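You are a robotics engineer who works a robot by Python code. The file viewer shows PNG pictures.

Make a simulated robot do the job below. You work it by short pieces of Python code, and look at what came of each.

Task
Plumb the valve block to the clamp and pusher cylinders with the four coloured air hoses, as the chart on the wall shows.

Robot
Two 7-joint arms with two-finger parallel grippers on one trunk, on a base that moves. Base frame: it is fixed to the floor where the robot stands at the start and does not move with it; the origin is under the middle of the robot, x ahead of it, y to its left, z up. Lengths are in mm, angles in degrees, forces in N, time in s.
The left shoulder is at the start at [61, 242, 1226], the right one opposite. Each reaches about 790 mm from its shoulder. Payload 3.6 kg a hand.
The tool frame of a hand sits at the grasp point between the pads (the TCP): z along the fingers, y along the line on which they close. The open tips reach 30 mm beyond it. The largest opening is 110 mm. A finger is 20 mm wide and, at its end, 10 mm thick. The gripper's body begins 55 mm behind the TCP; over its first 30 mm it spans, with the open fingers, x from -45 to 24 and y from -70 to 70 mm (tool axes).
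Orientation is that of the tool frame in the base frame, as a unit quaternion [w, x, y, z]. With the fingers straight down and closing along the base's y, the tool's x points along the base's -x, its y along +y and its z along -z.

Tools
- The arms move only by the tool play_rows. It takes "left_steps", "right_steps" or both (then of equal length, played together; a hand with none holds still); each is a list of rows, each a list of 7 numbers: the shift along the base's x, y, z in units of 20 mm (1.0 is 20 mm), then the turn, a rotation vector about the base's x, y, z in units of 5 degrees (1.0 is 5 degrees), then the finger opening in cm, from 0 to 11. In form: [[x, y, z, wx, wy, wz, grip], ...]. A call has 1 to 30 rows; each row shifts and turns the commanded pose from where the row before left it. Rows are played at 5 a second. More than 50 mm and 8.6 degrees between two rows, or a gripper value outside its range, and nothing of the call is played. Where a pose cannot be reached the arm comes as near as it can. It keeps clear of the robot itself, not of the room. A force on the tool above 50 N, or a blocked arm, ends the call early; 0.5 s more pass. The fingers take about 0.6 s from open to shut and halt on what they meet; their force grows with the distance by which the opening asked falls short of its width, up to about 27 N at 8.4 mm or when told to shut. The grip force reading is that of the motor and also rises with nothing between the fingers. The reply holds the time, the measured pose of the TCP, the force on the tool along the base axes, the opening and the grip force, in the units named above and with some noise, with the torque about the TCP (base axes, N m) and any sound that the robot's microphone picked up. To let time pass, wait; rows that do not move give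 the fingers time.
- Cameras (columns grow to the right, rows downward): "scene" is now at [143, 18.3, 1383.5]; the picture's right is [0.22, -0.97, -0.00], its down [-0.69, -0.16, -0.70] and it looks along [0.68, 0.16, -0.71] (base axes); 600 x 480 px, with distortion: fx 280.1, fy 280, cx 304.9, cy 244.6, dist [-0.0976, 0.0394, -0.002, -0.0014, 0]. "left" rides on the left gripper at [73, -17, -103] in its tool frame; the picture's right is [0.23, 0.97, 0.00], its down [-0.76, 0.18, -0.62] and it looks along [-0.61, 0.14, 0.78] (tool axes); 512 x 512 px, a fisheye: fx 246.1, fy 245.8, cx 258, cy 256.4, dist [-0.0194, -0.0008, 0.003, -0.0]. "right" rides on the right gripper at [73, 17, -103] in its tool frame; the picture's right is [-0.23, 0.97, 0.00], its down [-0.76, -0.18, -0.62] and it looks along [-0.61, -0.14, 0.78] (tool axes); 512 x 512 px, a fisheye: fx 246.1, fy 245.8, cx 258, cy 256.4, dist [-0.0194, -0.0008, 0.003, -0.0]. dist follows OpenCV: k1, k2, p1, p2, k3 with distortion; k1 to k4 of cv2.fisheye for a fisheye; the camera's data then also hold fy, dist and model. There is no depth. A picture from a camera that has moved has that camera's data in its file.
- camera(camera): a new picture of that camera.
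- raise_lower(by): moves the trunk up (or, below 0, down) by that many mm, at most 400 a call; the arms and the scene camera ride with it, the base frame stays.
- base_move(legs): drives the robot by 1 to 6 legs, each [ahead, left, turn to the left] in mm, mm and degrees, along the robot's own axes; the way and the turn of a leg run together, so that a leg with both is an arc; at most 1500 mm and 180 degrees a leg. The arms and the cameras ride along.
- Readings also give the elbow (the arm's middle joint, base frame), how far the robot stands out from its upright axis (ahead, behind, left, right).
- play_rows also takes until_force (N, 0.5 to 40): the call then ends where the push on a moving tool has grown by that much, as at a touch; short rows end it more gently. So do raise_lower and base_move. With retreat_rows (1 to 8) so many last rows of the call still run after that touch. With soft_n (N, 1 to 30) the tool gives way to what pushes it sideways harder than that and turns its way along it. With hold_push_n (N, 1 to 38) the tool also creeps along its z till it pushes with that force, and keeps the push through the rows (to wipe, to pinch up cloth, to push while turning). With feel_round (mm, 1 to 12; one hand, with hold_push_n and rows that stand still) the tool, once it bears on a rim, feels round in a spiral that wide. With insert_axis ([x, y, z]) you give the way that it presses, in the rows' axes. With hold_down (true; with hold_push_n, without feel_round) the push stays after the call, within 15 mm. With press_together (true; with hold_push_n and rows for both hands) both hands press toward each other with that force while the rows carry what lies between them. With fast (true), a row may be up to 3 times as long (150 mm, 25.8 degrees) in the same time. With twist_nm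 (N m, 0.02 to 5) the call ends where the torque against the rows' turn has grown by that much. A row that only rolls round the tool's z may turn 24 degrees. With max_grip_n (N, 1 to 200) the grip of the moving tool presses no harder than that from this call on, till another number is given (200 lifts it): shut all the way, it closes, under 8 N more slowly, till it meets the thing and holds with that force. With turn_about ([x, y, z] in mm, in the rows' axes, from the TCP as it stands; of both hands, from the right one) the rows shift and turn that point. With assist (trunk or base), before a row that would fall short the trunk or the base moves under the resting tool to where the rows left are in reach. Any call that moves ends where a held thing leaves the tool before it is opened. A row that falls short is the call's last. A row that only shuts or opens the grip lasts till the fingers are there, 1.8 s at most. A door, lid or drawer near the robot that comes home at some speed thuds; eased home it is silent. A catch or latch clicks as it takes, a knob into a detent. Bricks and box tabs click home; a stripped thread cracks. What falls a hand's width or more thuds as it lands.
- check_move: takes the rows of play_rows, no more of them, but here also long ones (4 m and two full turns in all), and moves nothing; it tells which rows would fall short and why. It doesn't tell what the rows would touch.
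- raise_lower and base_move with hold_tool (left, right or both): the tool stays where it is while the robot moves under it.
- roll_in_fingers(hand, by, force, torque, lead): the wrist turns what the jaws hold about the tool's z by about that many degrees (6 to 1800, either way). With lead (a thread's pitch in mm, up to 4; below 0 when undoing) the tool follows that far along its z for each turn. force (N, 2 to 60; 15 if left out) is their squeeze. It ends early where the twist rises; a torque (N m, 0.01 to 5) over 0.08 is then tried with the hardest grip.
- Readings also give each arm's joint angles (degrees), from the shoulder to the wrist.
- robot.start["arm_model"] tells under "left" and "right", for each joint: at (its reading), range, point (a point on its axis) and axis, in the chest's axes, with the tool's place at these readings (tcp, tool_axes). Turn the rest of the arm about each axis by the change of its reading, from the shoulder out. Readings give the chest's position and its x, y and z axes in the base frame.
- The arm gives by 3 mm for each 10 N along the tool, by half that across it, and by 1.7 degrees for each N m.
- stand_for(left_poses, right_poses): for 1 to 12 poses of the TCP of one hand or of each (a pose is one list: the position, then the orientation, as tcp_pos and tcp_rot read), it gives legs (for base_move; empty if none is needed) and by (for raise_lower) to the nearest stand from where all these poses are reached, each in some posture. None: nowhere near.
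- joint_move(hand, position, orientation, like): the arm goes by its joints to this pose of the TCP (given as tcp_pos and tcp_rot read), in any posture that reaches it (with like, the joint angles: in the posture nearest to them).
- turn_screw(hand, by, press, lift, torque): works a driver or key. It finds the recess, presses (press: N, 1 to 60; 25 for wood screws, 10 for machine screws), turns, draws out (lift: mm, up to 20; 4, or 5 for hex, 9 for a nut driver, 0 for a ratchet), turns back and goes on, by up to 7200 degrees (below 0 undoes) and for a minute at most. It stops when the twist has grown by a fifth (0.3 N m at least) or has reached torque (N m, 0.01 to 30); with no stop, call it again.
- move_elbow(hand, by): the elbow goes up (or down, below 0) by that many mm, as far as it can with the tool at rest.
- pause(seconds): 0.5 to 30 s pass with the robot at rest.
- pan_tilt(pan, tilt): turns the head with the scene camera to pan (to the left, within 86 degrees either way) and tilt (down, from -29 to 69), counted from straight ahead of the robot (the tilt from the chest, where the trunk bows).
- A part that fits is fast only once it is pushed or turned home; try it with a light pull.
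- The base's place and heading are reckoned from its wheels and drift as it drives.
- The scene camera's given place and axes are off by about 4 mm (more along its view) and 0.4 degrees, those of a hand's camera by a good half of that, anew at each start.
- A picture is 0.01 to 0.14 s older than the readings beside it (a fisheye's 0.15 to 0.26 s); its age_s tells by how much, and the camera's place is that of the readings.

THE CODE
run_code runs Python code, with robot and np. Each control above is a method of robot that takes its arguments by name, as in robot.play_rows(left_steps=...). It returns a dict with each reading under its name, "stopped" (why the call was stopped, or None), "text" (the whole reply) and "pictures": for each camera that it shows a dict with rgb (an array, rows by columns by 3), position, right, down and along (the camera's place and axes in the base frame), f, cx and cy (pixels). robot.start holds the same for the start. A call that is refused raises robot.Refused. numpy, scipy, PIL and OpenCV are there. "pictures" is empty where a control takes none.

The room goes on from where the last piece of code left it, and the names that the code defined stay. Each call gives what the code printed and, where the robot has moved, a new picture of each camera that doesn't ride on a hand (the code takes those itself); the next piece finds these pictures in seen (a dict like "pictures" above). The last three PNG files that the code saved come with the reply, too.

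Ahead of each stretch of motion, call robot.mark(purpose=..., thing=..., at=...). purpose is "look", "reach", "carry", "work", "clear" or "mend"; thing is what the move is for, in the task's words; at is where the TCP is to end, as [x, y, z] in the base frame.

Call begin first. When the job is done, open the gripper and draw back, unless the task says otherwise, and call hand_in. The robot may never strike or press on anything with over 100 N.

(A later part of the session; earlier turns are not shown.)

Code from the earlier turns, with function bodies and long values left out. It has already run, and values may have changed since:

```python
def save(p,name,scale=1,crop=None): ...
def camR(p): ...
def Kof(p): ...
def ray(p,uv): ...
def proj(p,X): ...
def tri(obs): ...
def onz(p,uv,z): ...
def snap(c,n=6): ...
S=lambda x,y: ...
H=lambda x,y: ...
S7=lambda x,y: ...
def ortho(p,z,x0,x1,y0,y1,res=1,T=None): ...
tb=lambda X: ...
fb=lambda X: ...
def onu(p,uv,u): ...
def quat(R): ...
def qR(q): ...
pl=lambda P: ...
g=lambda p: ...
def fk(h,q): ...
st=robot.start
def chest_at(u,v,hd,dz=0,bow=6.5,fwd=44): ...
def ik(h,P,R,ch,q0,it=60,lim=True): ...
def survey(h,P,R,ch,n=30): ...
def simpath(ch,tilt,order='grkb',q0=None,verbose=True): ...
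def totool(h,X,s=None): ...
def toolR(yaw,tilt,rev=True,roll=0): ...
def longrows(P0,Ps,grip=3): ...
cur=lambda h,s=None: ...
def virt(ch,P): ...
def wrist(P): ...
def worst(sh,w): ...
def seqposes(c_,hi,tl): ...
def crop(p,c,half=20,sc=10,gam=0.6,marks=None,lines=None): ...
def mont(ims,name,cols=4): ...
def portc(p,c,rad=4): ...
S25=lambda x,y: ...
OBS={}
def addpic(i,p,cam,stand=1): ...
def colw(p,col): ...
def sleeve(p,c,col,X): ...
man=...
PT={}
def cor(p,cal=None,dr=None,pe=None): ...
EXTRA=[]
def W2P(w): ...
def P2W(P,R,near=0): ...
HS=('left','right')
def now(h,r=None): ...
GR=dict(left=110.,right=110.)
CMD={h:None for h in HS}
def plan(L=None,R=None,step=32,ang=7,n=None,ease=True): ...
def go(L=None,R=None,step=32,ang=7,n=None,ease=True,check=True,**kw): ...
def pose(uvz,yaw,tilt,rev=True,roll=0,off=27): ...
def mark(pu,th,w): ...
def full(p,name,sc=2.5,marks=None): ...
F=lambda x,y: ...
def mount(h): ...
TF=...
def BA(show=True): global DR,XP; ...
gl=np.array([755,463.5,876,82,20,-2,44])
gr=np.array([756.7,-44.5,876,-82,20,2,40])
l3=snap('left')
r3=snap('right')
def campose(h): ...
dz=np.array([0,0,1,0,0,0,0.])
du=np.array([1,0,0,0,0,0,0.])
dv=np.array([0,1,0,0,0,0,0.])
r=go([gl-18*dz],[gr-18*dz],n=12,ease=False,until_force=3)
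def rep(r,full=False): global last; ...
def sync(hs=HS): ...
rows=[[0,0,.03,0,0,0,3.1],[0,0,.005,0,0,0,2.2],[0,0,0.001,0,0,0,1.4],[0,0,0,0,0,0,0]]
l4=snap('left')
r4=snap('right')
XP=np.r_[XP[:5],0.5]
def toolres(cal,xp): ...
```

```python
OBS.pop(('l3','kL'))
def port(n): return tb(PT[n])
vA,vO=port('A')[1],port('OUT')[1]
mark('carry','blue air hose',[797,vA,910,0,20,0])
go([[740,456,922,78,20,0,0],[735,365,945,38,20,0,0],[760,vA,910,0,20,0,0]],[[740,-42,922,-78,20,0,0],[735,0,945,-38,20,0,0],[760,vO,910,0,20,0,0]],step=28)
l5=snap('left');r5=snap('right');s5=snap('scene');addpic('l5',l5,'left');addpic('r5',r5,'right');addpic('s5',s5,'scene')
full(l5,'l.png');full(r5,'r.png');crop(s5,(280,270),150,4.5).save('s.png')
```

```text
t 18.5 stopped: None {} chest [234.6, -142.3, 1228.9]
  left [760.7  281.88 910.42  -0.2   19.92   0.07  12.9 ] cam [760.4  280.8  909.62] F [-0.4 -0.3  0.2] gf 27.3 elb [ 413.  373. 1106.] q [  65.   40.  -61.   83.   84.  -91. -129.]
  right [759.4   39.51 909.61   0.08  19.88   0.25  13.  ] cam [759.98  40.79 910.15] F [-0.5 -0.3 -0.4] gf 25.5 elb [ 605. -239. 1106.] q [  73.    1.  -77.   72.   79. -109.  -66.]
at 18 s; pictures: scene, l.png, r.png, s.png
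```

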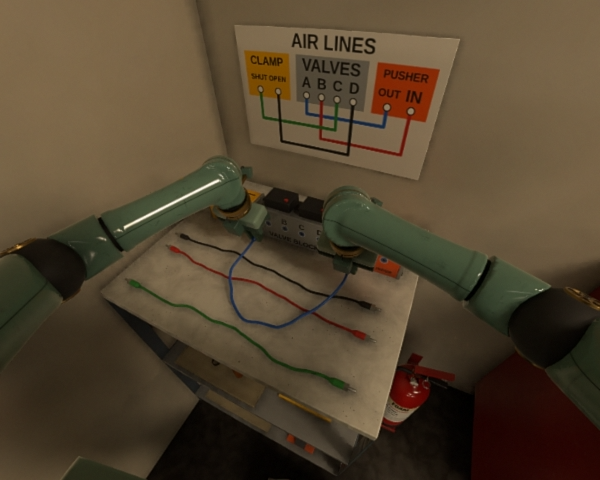

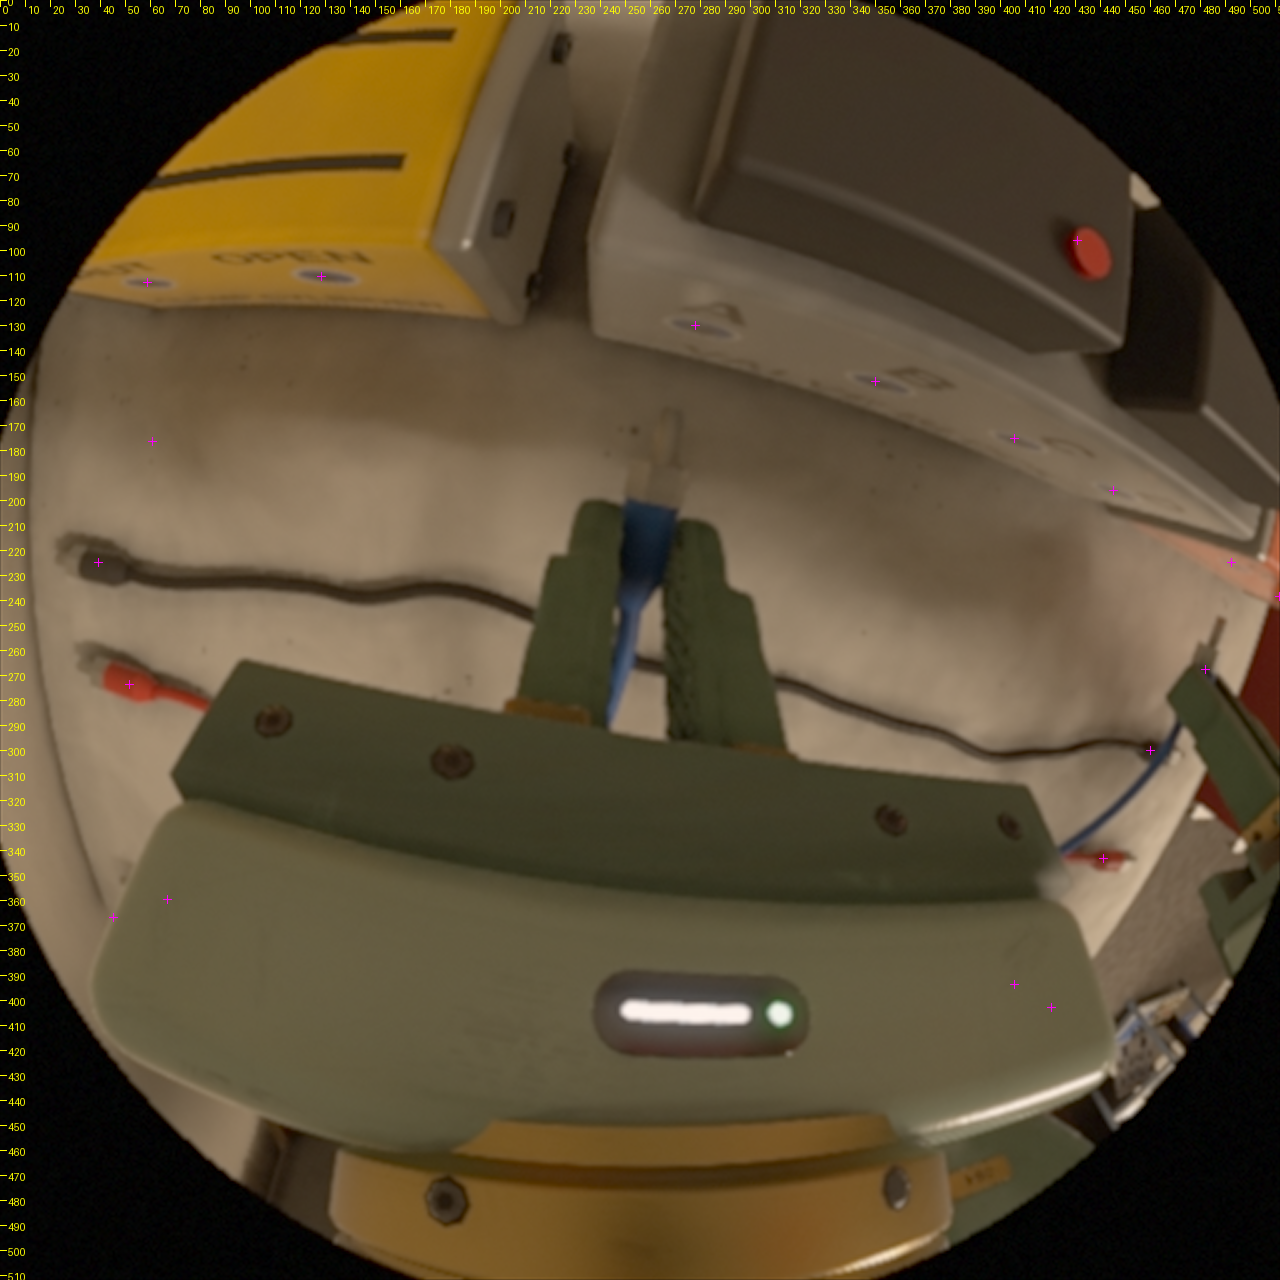

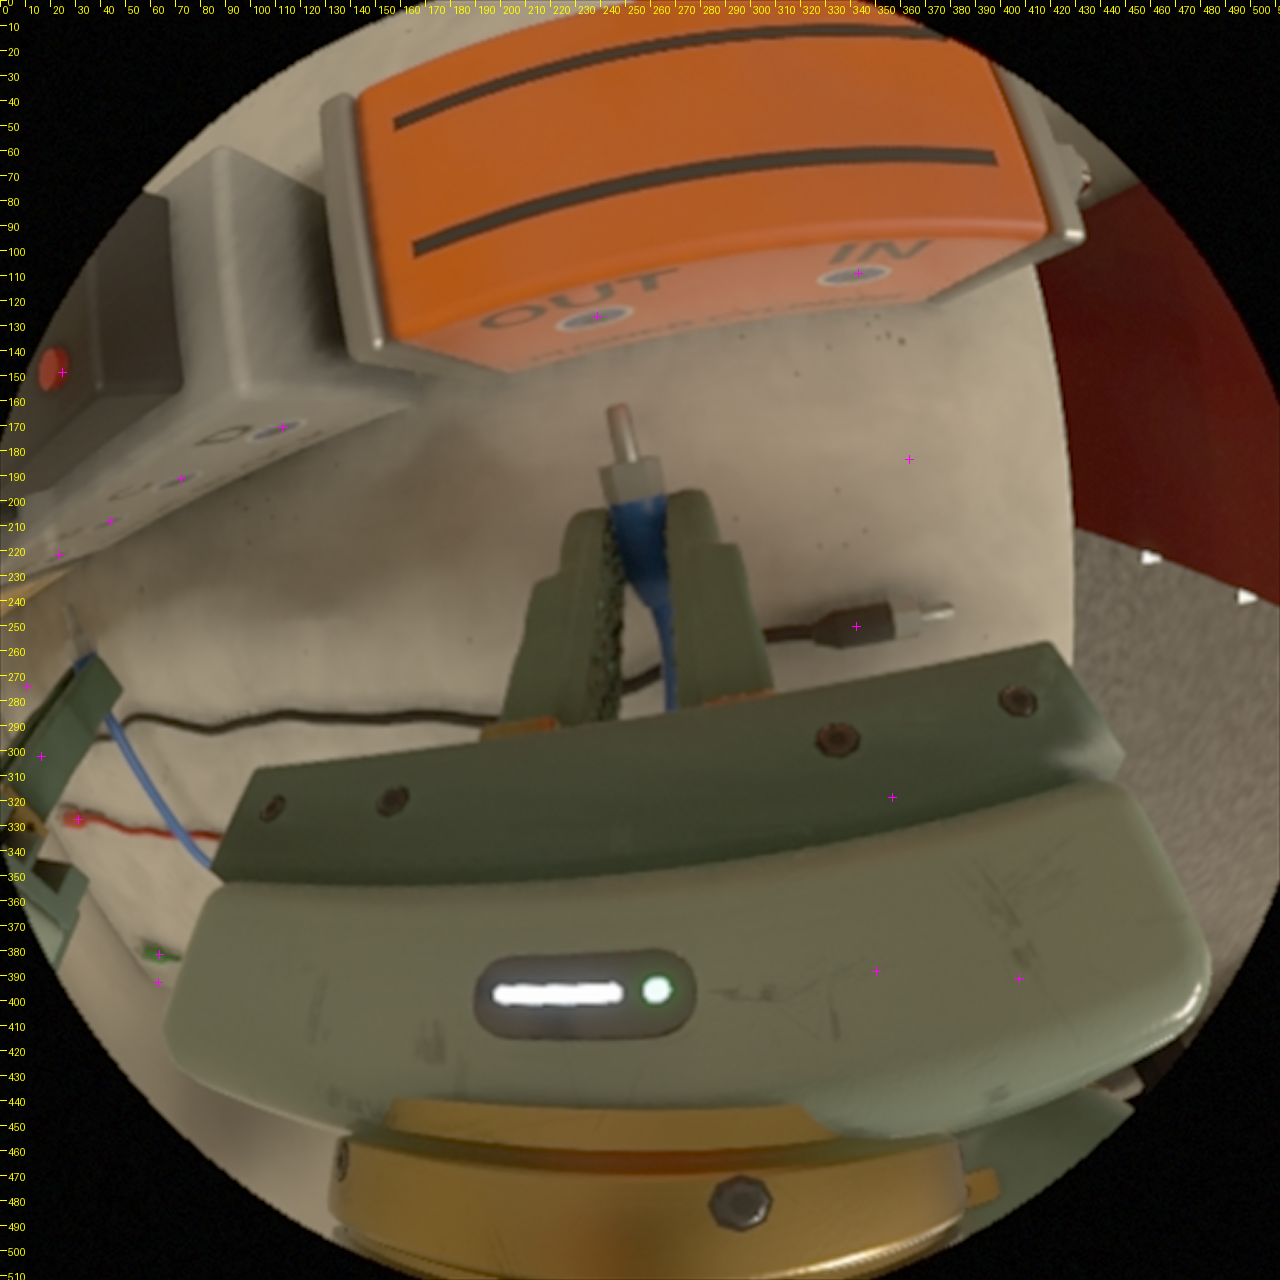

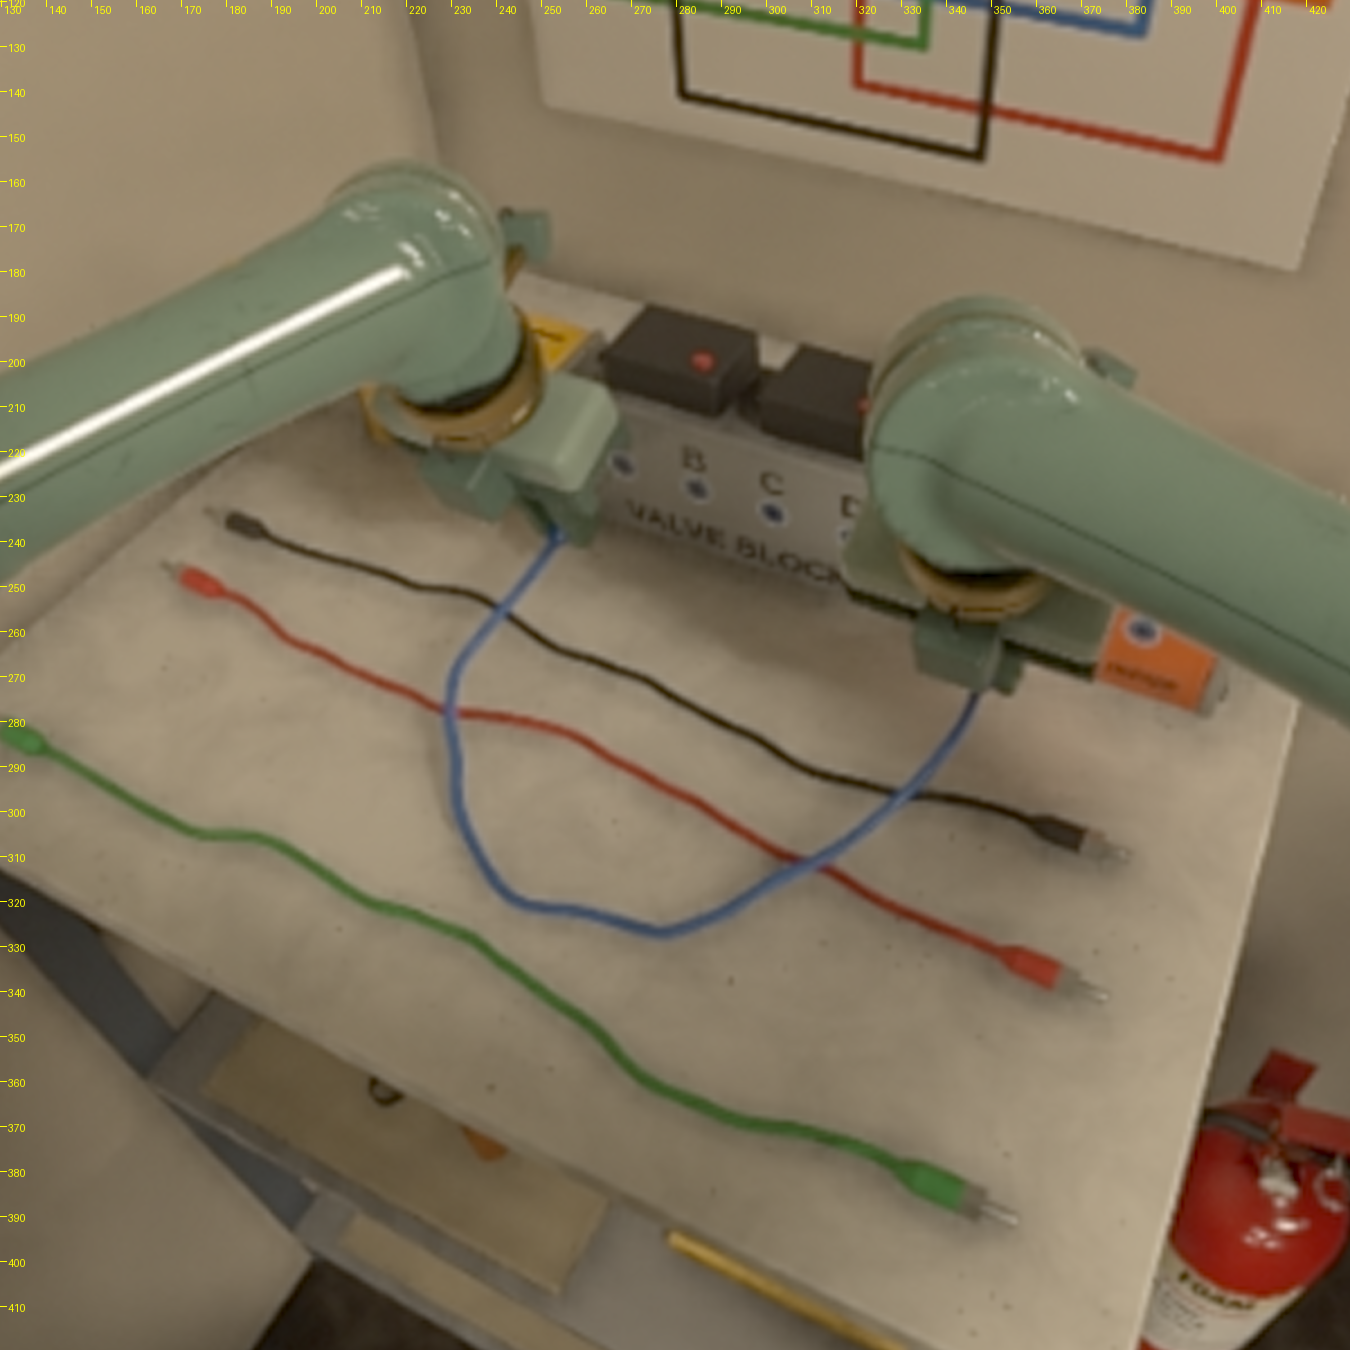

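```python
def crop2(p,c,half=14,sc=14,marks=None):
    x,y=int(round(c[0])),int(round(c[1]));a=p['rgbf'];w=a[max(y-half,0):y+half,max(x-half,0):x+half];lo,hi=w.min(),w.max()
    return crop(dict(p,rgbf=(a-lo)/(hi-lo)*255),c,half,sc,1.0,marks)
cl=dict(A=F(702,328),B=F(881,383),C=F(1018,441),OPEN=F(327,277),SHUT=F(149,283),D=F(1116,490));cr=dict(OUT=F(595,319),IN=F(854,275),D=F(277,430),C=F(177,480))
ims=[crop2(l5,c_,18,10,[c_]) for c_ in cl.values()]+[crop2(r5,c_,18,10,[c_]) for c_ in cr.values()]
mont(ims,'m.png',5)
mont([crop2(l5,F(662,460),28,14),crop2(r5,F(80,635),20,19),crop2(r5,F(628,455),28,14),crop2(l5,F(1212,648),20,19)],'m2.png',2)
```

```text
at 18 s; pictures: m.png, m2.png
```

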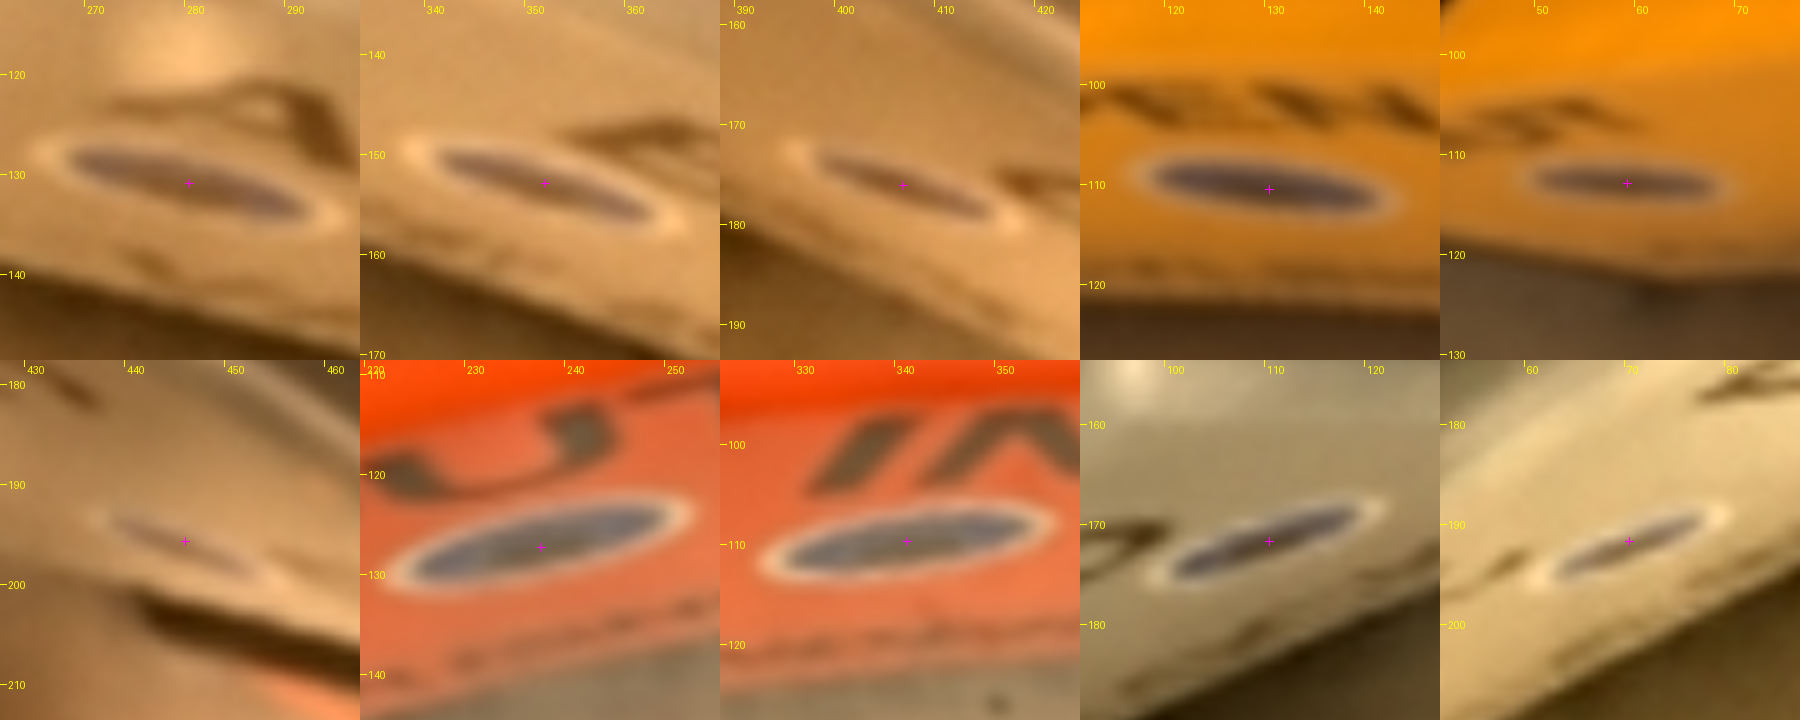

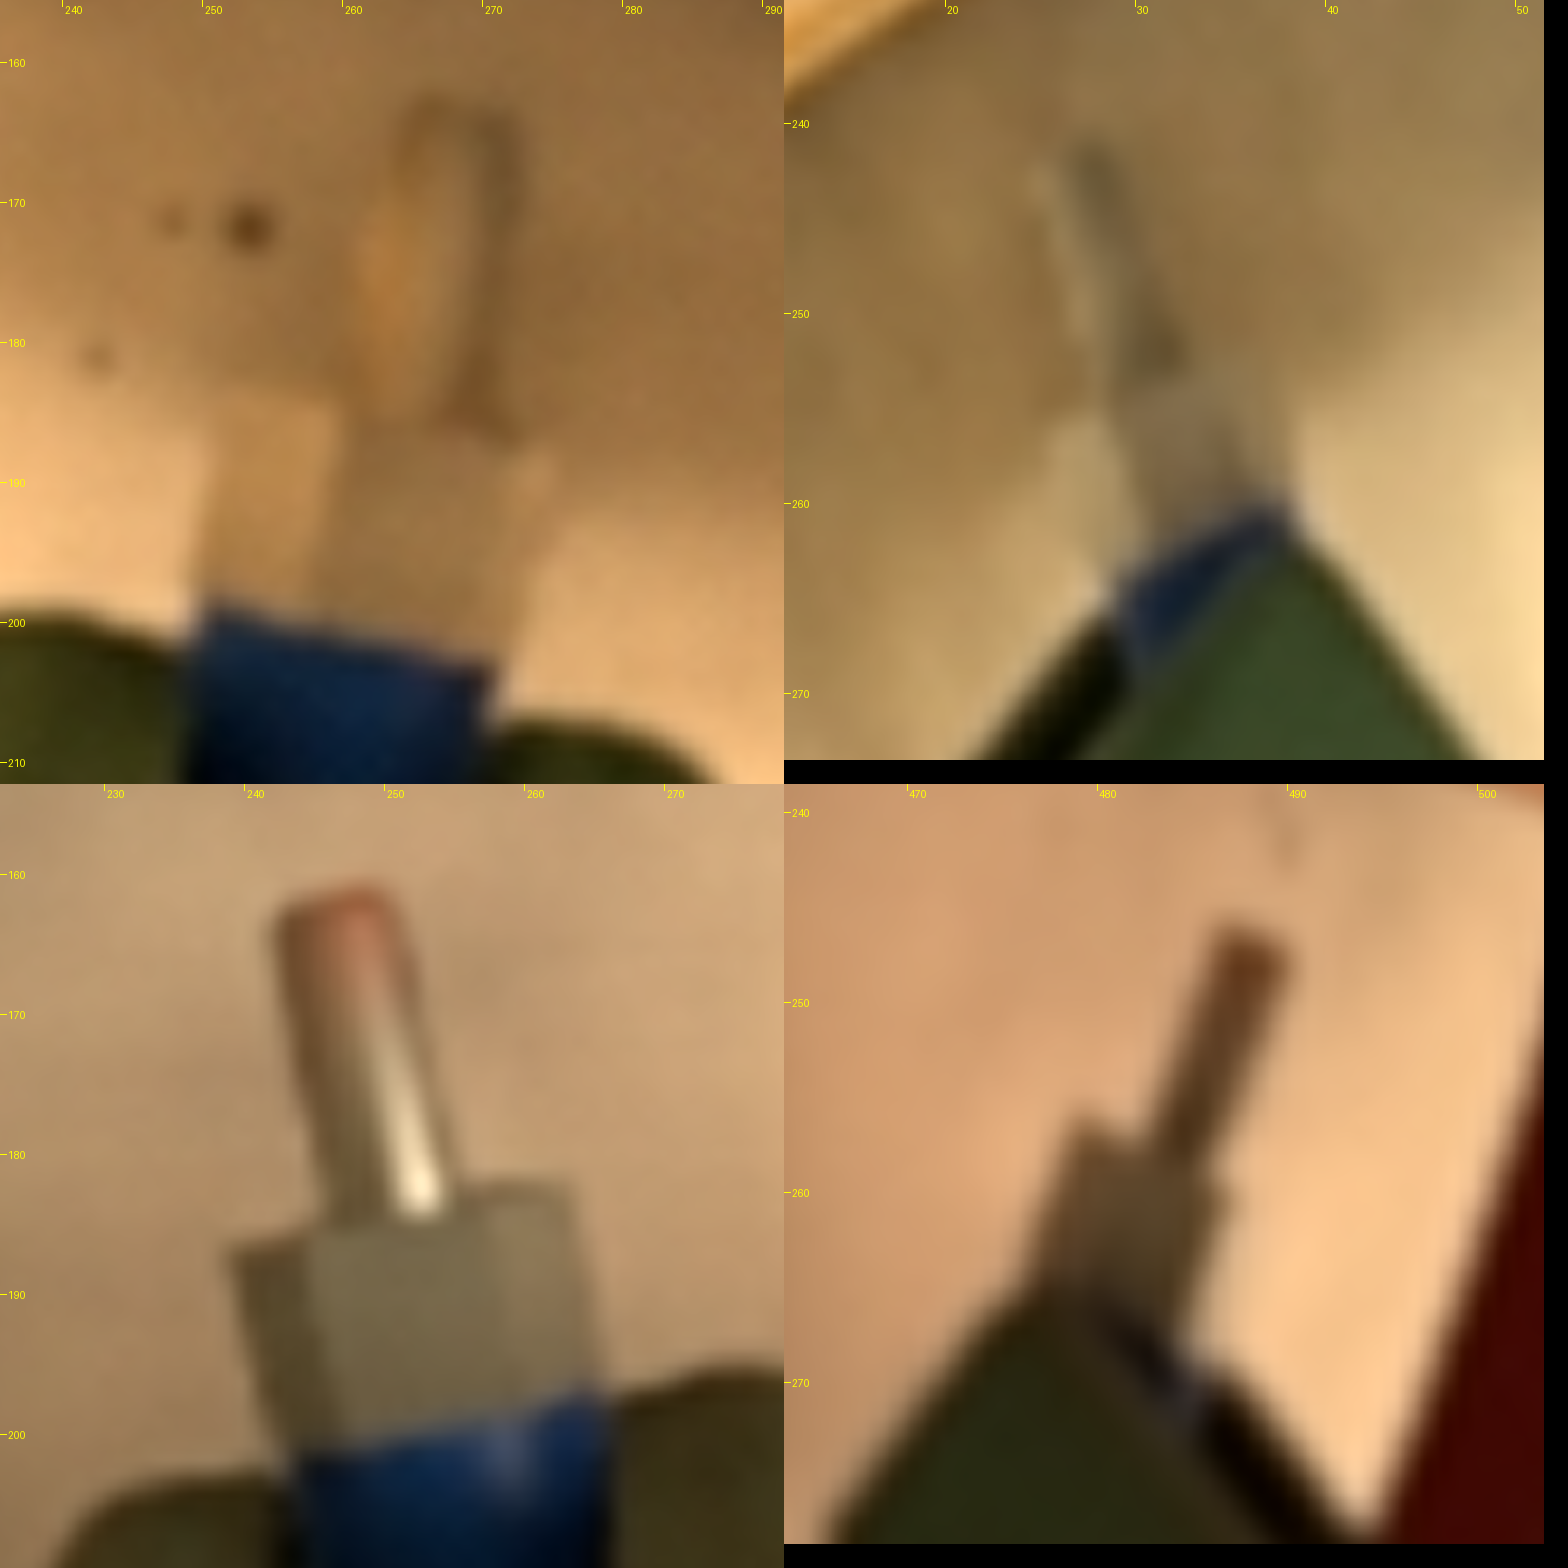

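```python
cl['OPEN']=np.array([130.3,110.3]);cl['D']=np.array([445.8,195.8]);cr['D']=np.array([110.2,171.7])
for n,c_ in cl.items(): OBS['l5',n]=c_
for n,c_ in cr.items(): OBS['r5',n]=c_
for n,(a,b) in dict(tL5=((268.7,162.6),(26.7,241.5)),nL5=((260.6,201.0),(33.3,262.0)),tR5=((488.3,245.9),(246.2,161.0)),nR5=((483.5,258.0),(250.9,183.8))).items(): OBS['l5',n]=np.array(a);OBS['r5',n]=np.array(b)
OBS['l5','led1']=F(1089,252);OBS['s5','led1']=np.array([285.7,199.5]);OBS['r5','kR']=F(856,626)
BA()
for p,n,t_ in ((l5,'A','tL5'),(r5,'OUT','tR5')):
    zz=PT[n][2];print(n,tb(onz(cor(p),OBS[p['id'],n],zz)),tb(onz(cor(p),OBS[p['id'],t_],PT[t_][2])))
```

```text
tool [-0.1  0.4 -0.4  0.  -0.5 -0.5  0.3 -0.3  1.6  0.8  0.8 -0.4  0.3  0.2 -0.1  0.3 -0.2  0.  -0.1  0.3 -0.3 -0.3 -0.4  0.1 -0.3  0.1 -0.3 -0.1 -0.6
  0.6]
s0 rms 0.16 []
l0 rms 0.38 [('cR', array([-1. , -0.3]))]
r0 rms 0.42 [('gR', array([1.2, 0.2]))]
s1 rms 0.32 []
l1 rms 0.51 [('gR', array([1.6, 0.3])), ('gL', array([-1.8, -0.8])), ('cL', array([-1. ,  0.2]))]
r1 rms 0.46 [('cR', array([-0.9,  0.3])), ('OPEN', array([-1. ,  0.3]))]
l2 rms 0.25 []
r2 rms 0.44 [('gR', array([-0.1, -0.9]))]
l3 rms 0.19 []
r3 rms 0.36 []
l5 rms 0.1 []
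r5 rms 0.16 []
s5 rms 0.06 []
scene [ 0.14 -0.33  0.1  -6.13 -5.82  7.32] [0.19 0.15 0.09 1.88 2.32 1.19]
left [-0.21  0.35 -0.14  0.1  -0.35  0.15] [0.08 0.07 0.07 0.26 0.29 0.75]
right [-0.12  0.31 -0.11 -0.34  2.05  0.69] [0.1  0.07 0.06 0.25 0.31 0.74]
drift [ 3.11 -1.53 -0.16] [ 23.    25.33  46.06 -63.68   9.56   1.18]
A [816.65 278.93 909.33] [0.32 0.34 0.7 ]
B [816.59 230.97 909.17] [0.32 0.36 0.69]
C [816.54 183.16 909.33] [0.31 0.36 0.67]
D [816.41 135.5  909.21] [0.32 0.36 0.67]
IN [816.21 -24.13 908.99] [0.33 0.29 0.68]
OPEN [816.71 374.5  909.12] [0.38 0.42 0.7 ]
OUT [816.    39.93 909.12] [0.34 0.32 0.7 ]
SHUT [816.94 438.29 909.08] [0.36 0.33 0.68]
bL [765.22 462.13 866.88] [0.45 0.44 0.7 ]
bR [764.17 -42.32 866.88] [0.42 0.39 0.71]
cL [482.84 552.55 859.43] [0.86 0.94 1.16]
cR [ 483.8  -109.75  860.35] [0.69 0.65 1.25]
gL [536.35 484.78 867.21] [0.78 0.71 0.7 ]
gR [534.82 -21.04 866.69] [0.57 0.55 0.67]
kL [712.97 489.09 866.85] [0.59 0.61 0.7 ]
kR [712.64 -17.8  866.74] [0.56 0.54 0.69]
led1 [836.26 233.31 984.8 ] [0.57 0.79 1.  ]
nL5 [771.96 281.28 909.66] [0.43 0.46 1.17]
nR5 [779.75  39.64 909.21] [0.42 0.45 1.13]
rL [664.28 477.89 866.9 ] [0.52 0.46 0.68]
rR [640.79 -26.82 866.6 ] [0.46 0.43 0.68]
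tL5 [795.64 281.55 909.45] [0.43 0.46 1.14]
tR5 [793.89  39.29 910.17] [0.43 0.45 1.11]
A [816.66 278.4  909.33] [795.7  281.05 909.45]
OUT [815.91  40.68 909.12] [793.94  40.09 910.17]
at 18 s; pictures: none, as the robot has not moved
```

```python
mark('work','blue air hose',CMD['left']+35*du-2.6*dv)
L=CMD['left']+18*du-2.6*dv-0.2*dz;R_=CMD['right']+19*du+0.6*dv-0.6*dz
go([L],[R_],n=4)
l6=snap('left',4);r6=snap('right',4);addpic('l6',l6,'left');addpic('r6',r6,'right')
mont([crop2(l6,(268,170),30,12,[proj(cor(l6),PT['A'])]),crop2(r6,(248,170),30,12,[proj(cor(r6),PT['OUT'])])],'m.png')
```

```text
t 19.6 stopped: None {} chest [234.7, -142.1, 1228.8]
  left [778.13 278.38 910.92  -0.08  19.92   0.05  12.9 ] cam [776.88 277.77 910.08] F [ 0.2 -0.6 -0.1] gf 27.2 elb [ 426.  361. 1108.] q [  67.   36.  -61.   77.   84.  -90. -131.]
  right [779.08  41.74 908.21  -0.03  19.89   0.39  13.  ] cam [779.42  41.84 909.14] F [-0.  -0.3 -0.2] gf 25.3 elb [ 606. -233. 1112.] q [  73.   -0.  -76.   66.   78. -106.  -71.]
at 20 s; pictures: scene, m.png
```

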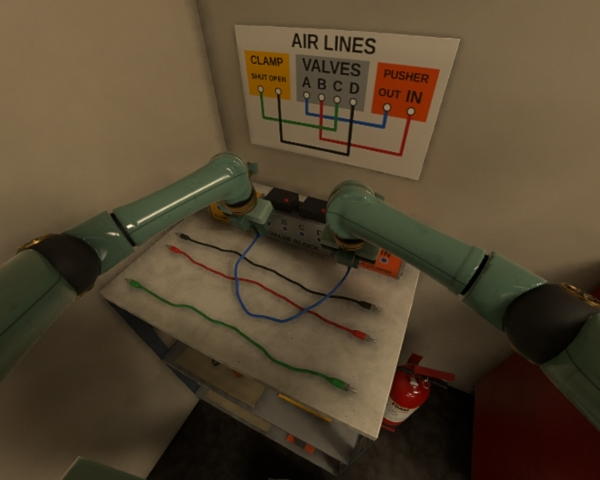

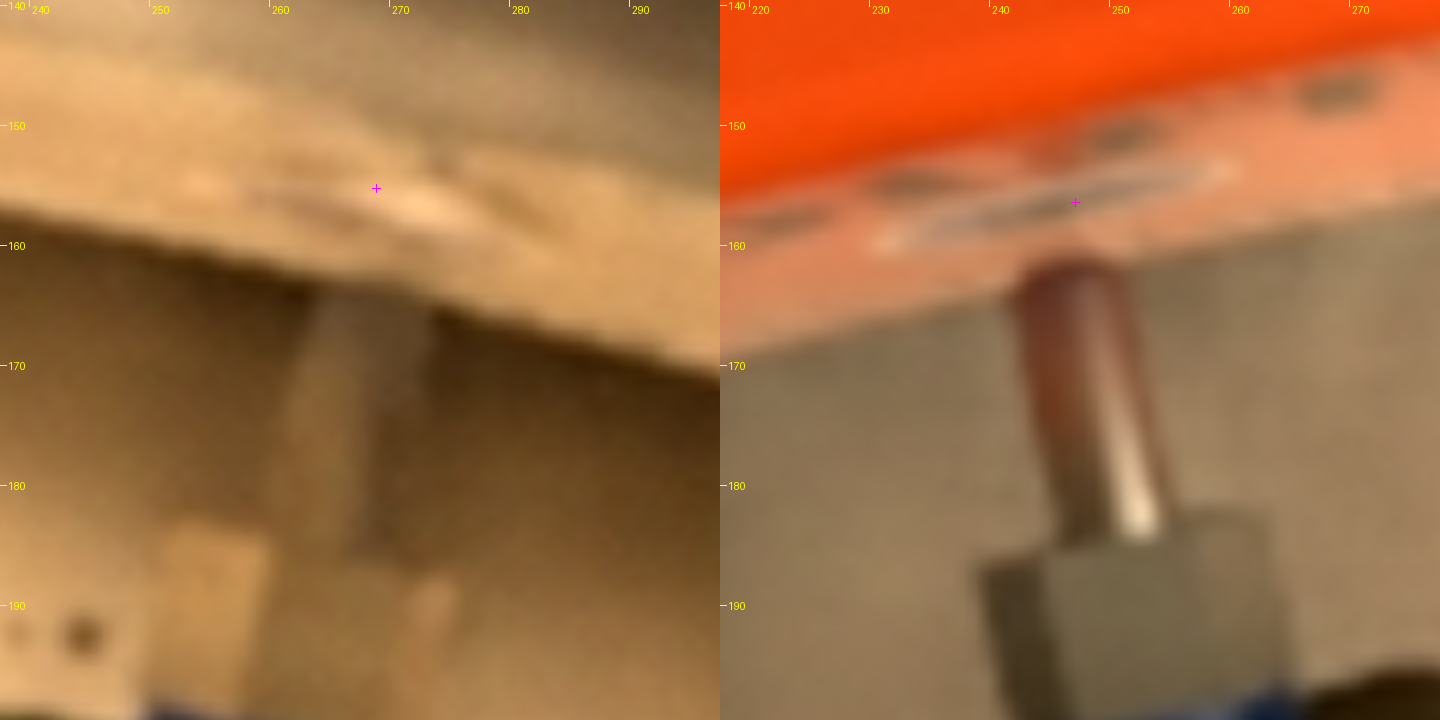

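```python
L0=CMD['left'].copy();R0=CMD['right'].copy()
r=go([L0+2*du+0.3*dv,L0+19*du+0.3*dv],None,n=10,ease=False,until_force=10)
def look(name='m.png',hs=HS):
    global pl_,pr_
    pl_=snap('left',4);pr_=snap('right',4);pl_.update(cam='left');pr_.update(cam='right')
    ims=[]
    for p,q,h in ((pl_,pr_,'left'),(pr_,pl_,'right')):
        w=campose(h);X=fb(w[:3]+25*np.array([np.cos(np.radians(w[3])),np.sin(np.radians(w[3])),0]))
        ims+=[crop2(p,(257,190),50,7),crop2(q,np.clip(proj(cor(q),X),20,490),25,14)]
    mont(ims,name,2)
look()
```

```text
t 22.3 stopped: stopped in row 10 (left hand): the force on the tool changed by as much as was asked; the commanded pose now lies on the row's line, as far along as the tool got {} chest [234.4, -142.0, 1228.9]
  left [790.05 278.7  910.24   0.2   19.42   0.3   12.9 ] cam [791.33 277.71 909.33] F [-1.5  2.8  1.8] gf 26.9 elb [ 437.  351. 1111.] q [  68.   34.  -61.   72.   84.  -90. -133.]
  right [778.86  41.27 908.11  -0.18  19.91   0.18  12.9 ] cam [779.17  41.45 909.14] F [ 0.5  0.8 -0.5] gf 25.2 elb [ 606. -233. 1112.] q [  73.   -0.  -76.   66.   78. -106.  -71.]
at 22 s; pictures: scene, m.png
```

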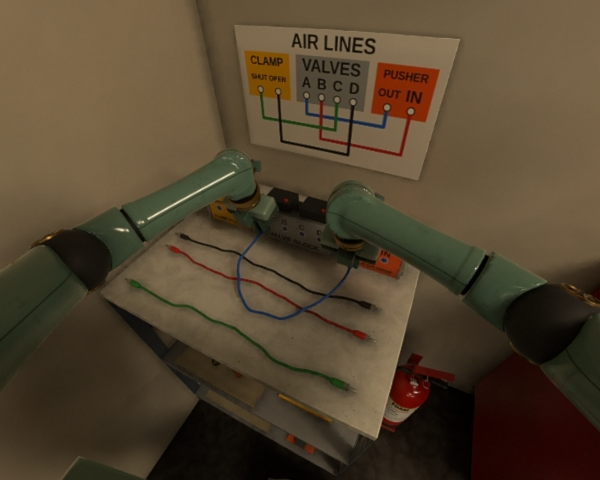

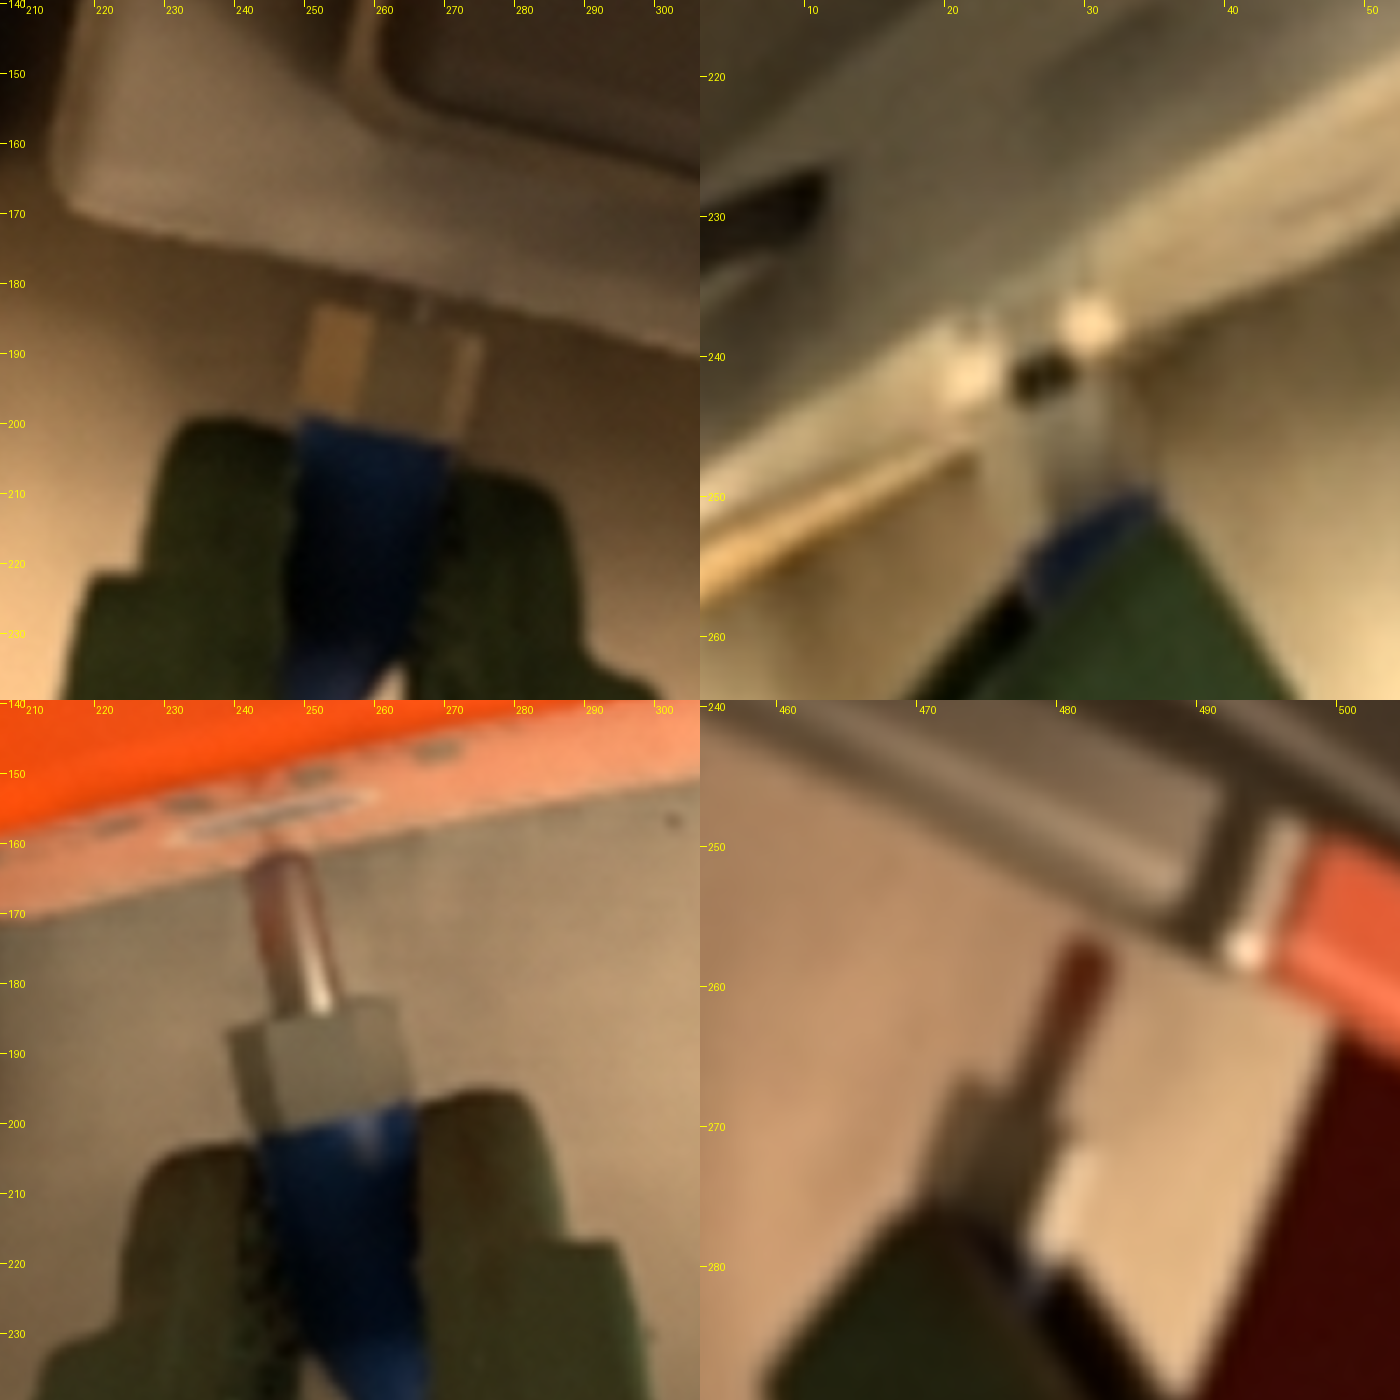

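```python
sync(['left']);L1=CMD['left'].copy()
r=go([L1+3*du+0.5*dv+0.3*dz,L1+12*du+0.5*dv+0.3*dz],None,n=8,ease=False,until_force=24)
print([l for l in r['text'].split('\n') if 'sound' in l or 'click' in l or 'hear' in l]);look()
```

```text
t 24.2 stopped: None {'heard': 'snap'} chest [231.3, -141.9, 1229.8]
  left [794.72 280.61 909.97  -0.17  18.97   0.08  12.9 ] cam [795.3  278.09 909.31] F [-22.1   0.1   3.4] gf 27.3 elb [ 444.  344. 1109.] q [  69.   32.  -61.   69.   84.  -90. -135.]
  right [776.85  42.06 910.45  -0.06  20.14   0.19  12.9 ] cam [776.85  39.98 910.41] F [0.1 0.2 0. ] gf 25.0 elb [ 606. -233. 1112.] q [  73.   -0.  -76.   66.   78. -106.  -71.]
['heard: snap']
at 24 s; pictures: scene, m.png
```

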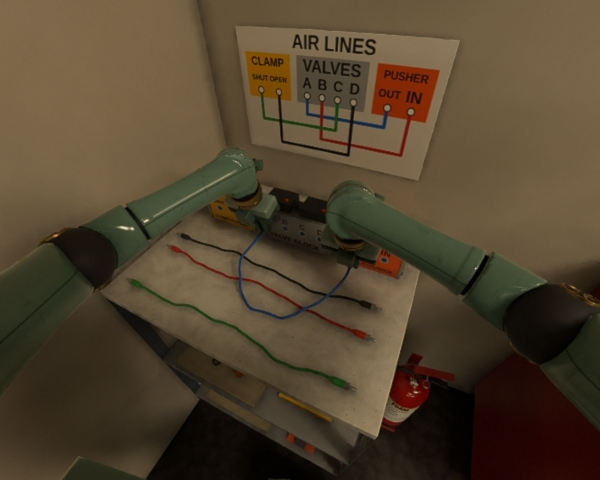

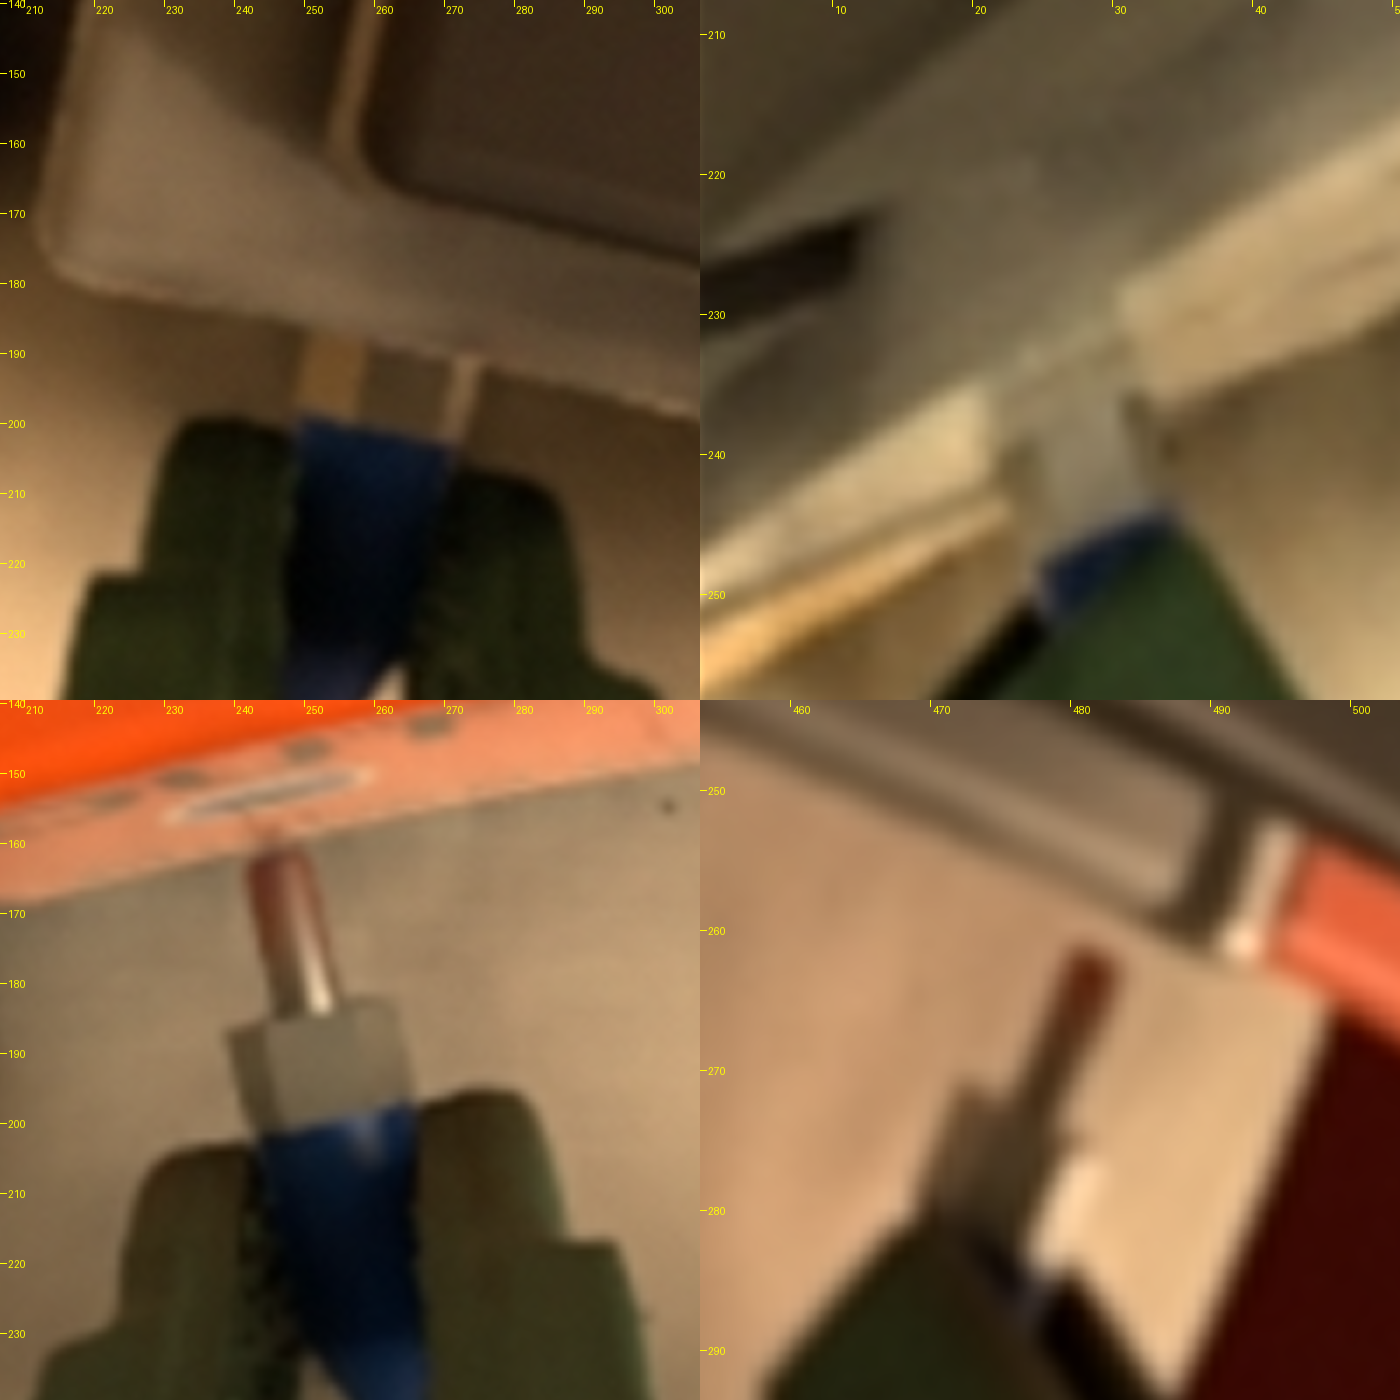

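```python
r=go([CMD['left']-10.8*du],None,n=4,ease=False)
look()
```

```text
t 25.2 stopped: None {} chest [234.4, -141.8, 1228.5]
  left [794.69 280.63 909.59  -0.04  19.77   0.26  12.9 ] cam [795.42 279.23 909.39] F [ 2.4  2.1 -1.1] gf 28.0 elb [ 440.  349. 1106.] q [  68.   34.  -61.   72.   83.  -90. -134.]
  right [781.15  39.21 909.21  -0.06  19.91   0.16  12.9 ] cam [780.    40.03 909.36] F [ 0.6 -0.4 -0.7] gf 24.7 elb [ 605. -232. 1110.] q [  73.   -0.  -76.   66.   78. -106.  -71.]
at 25 s; pictures: scene, m.png
```

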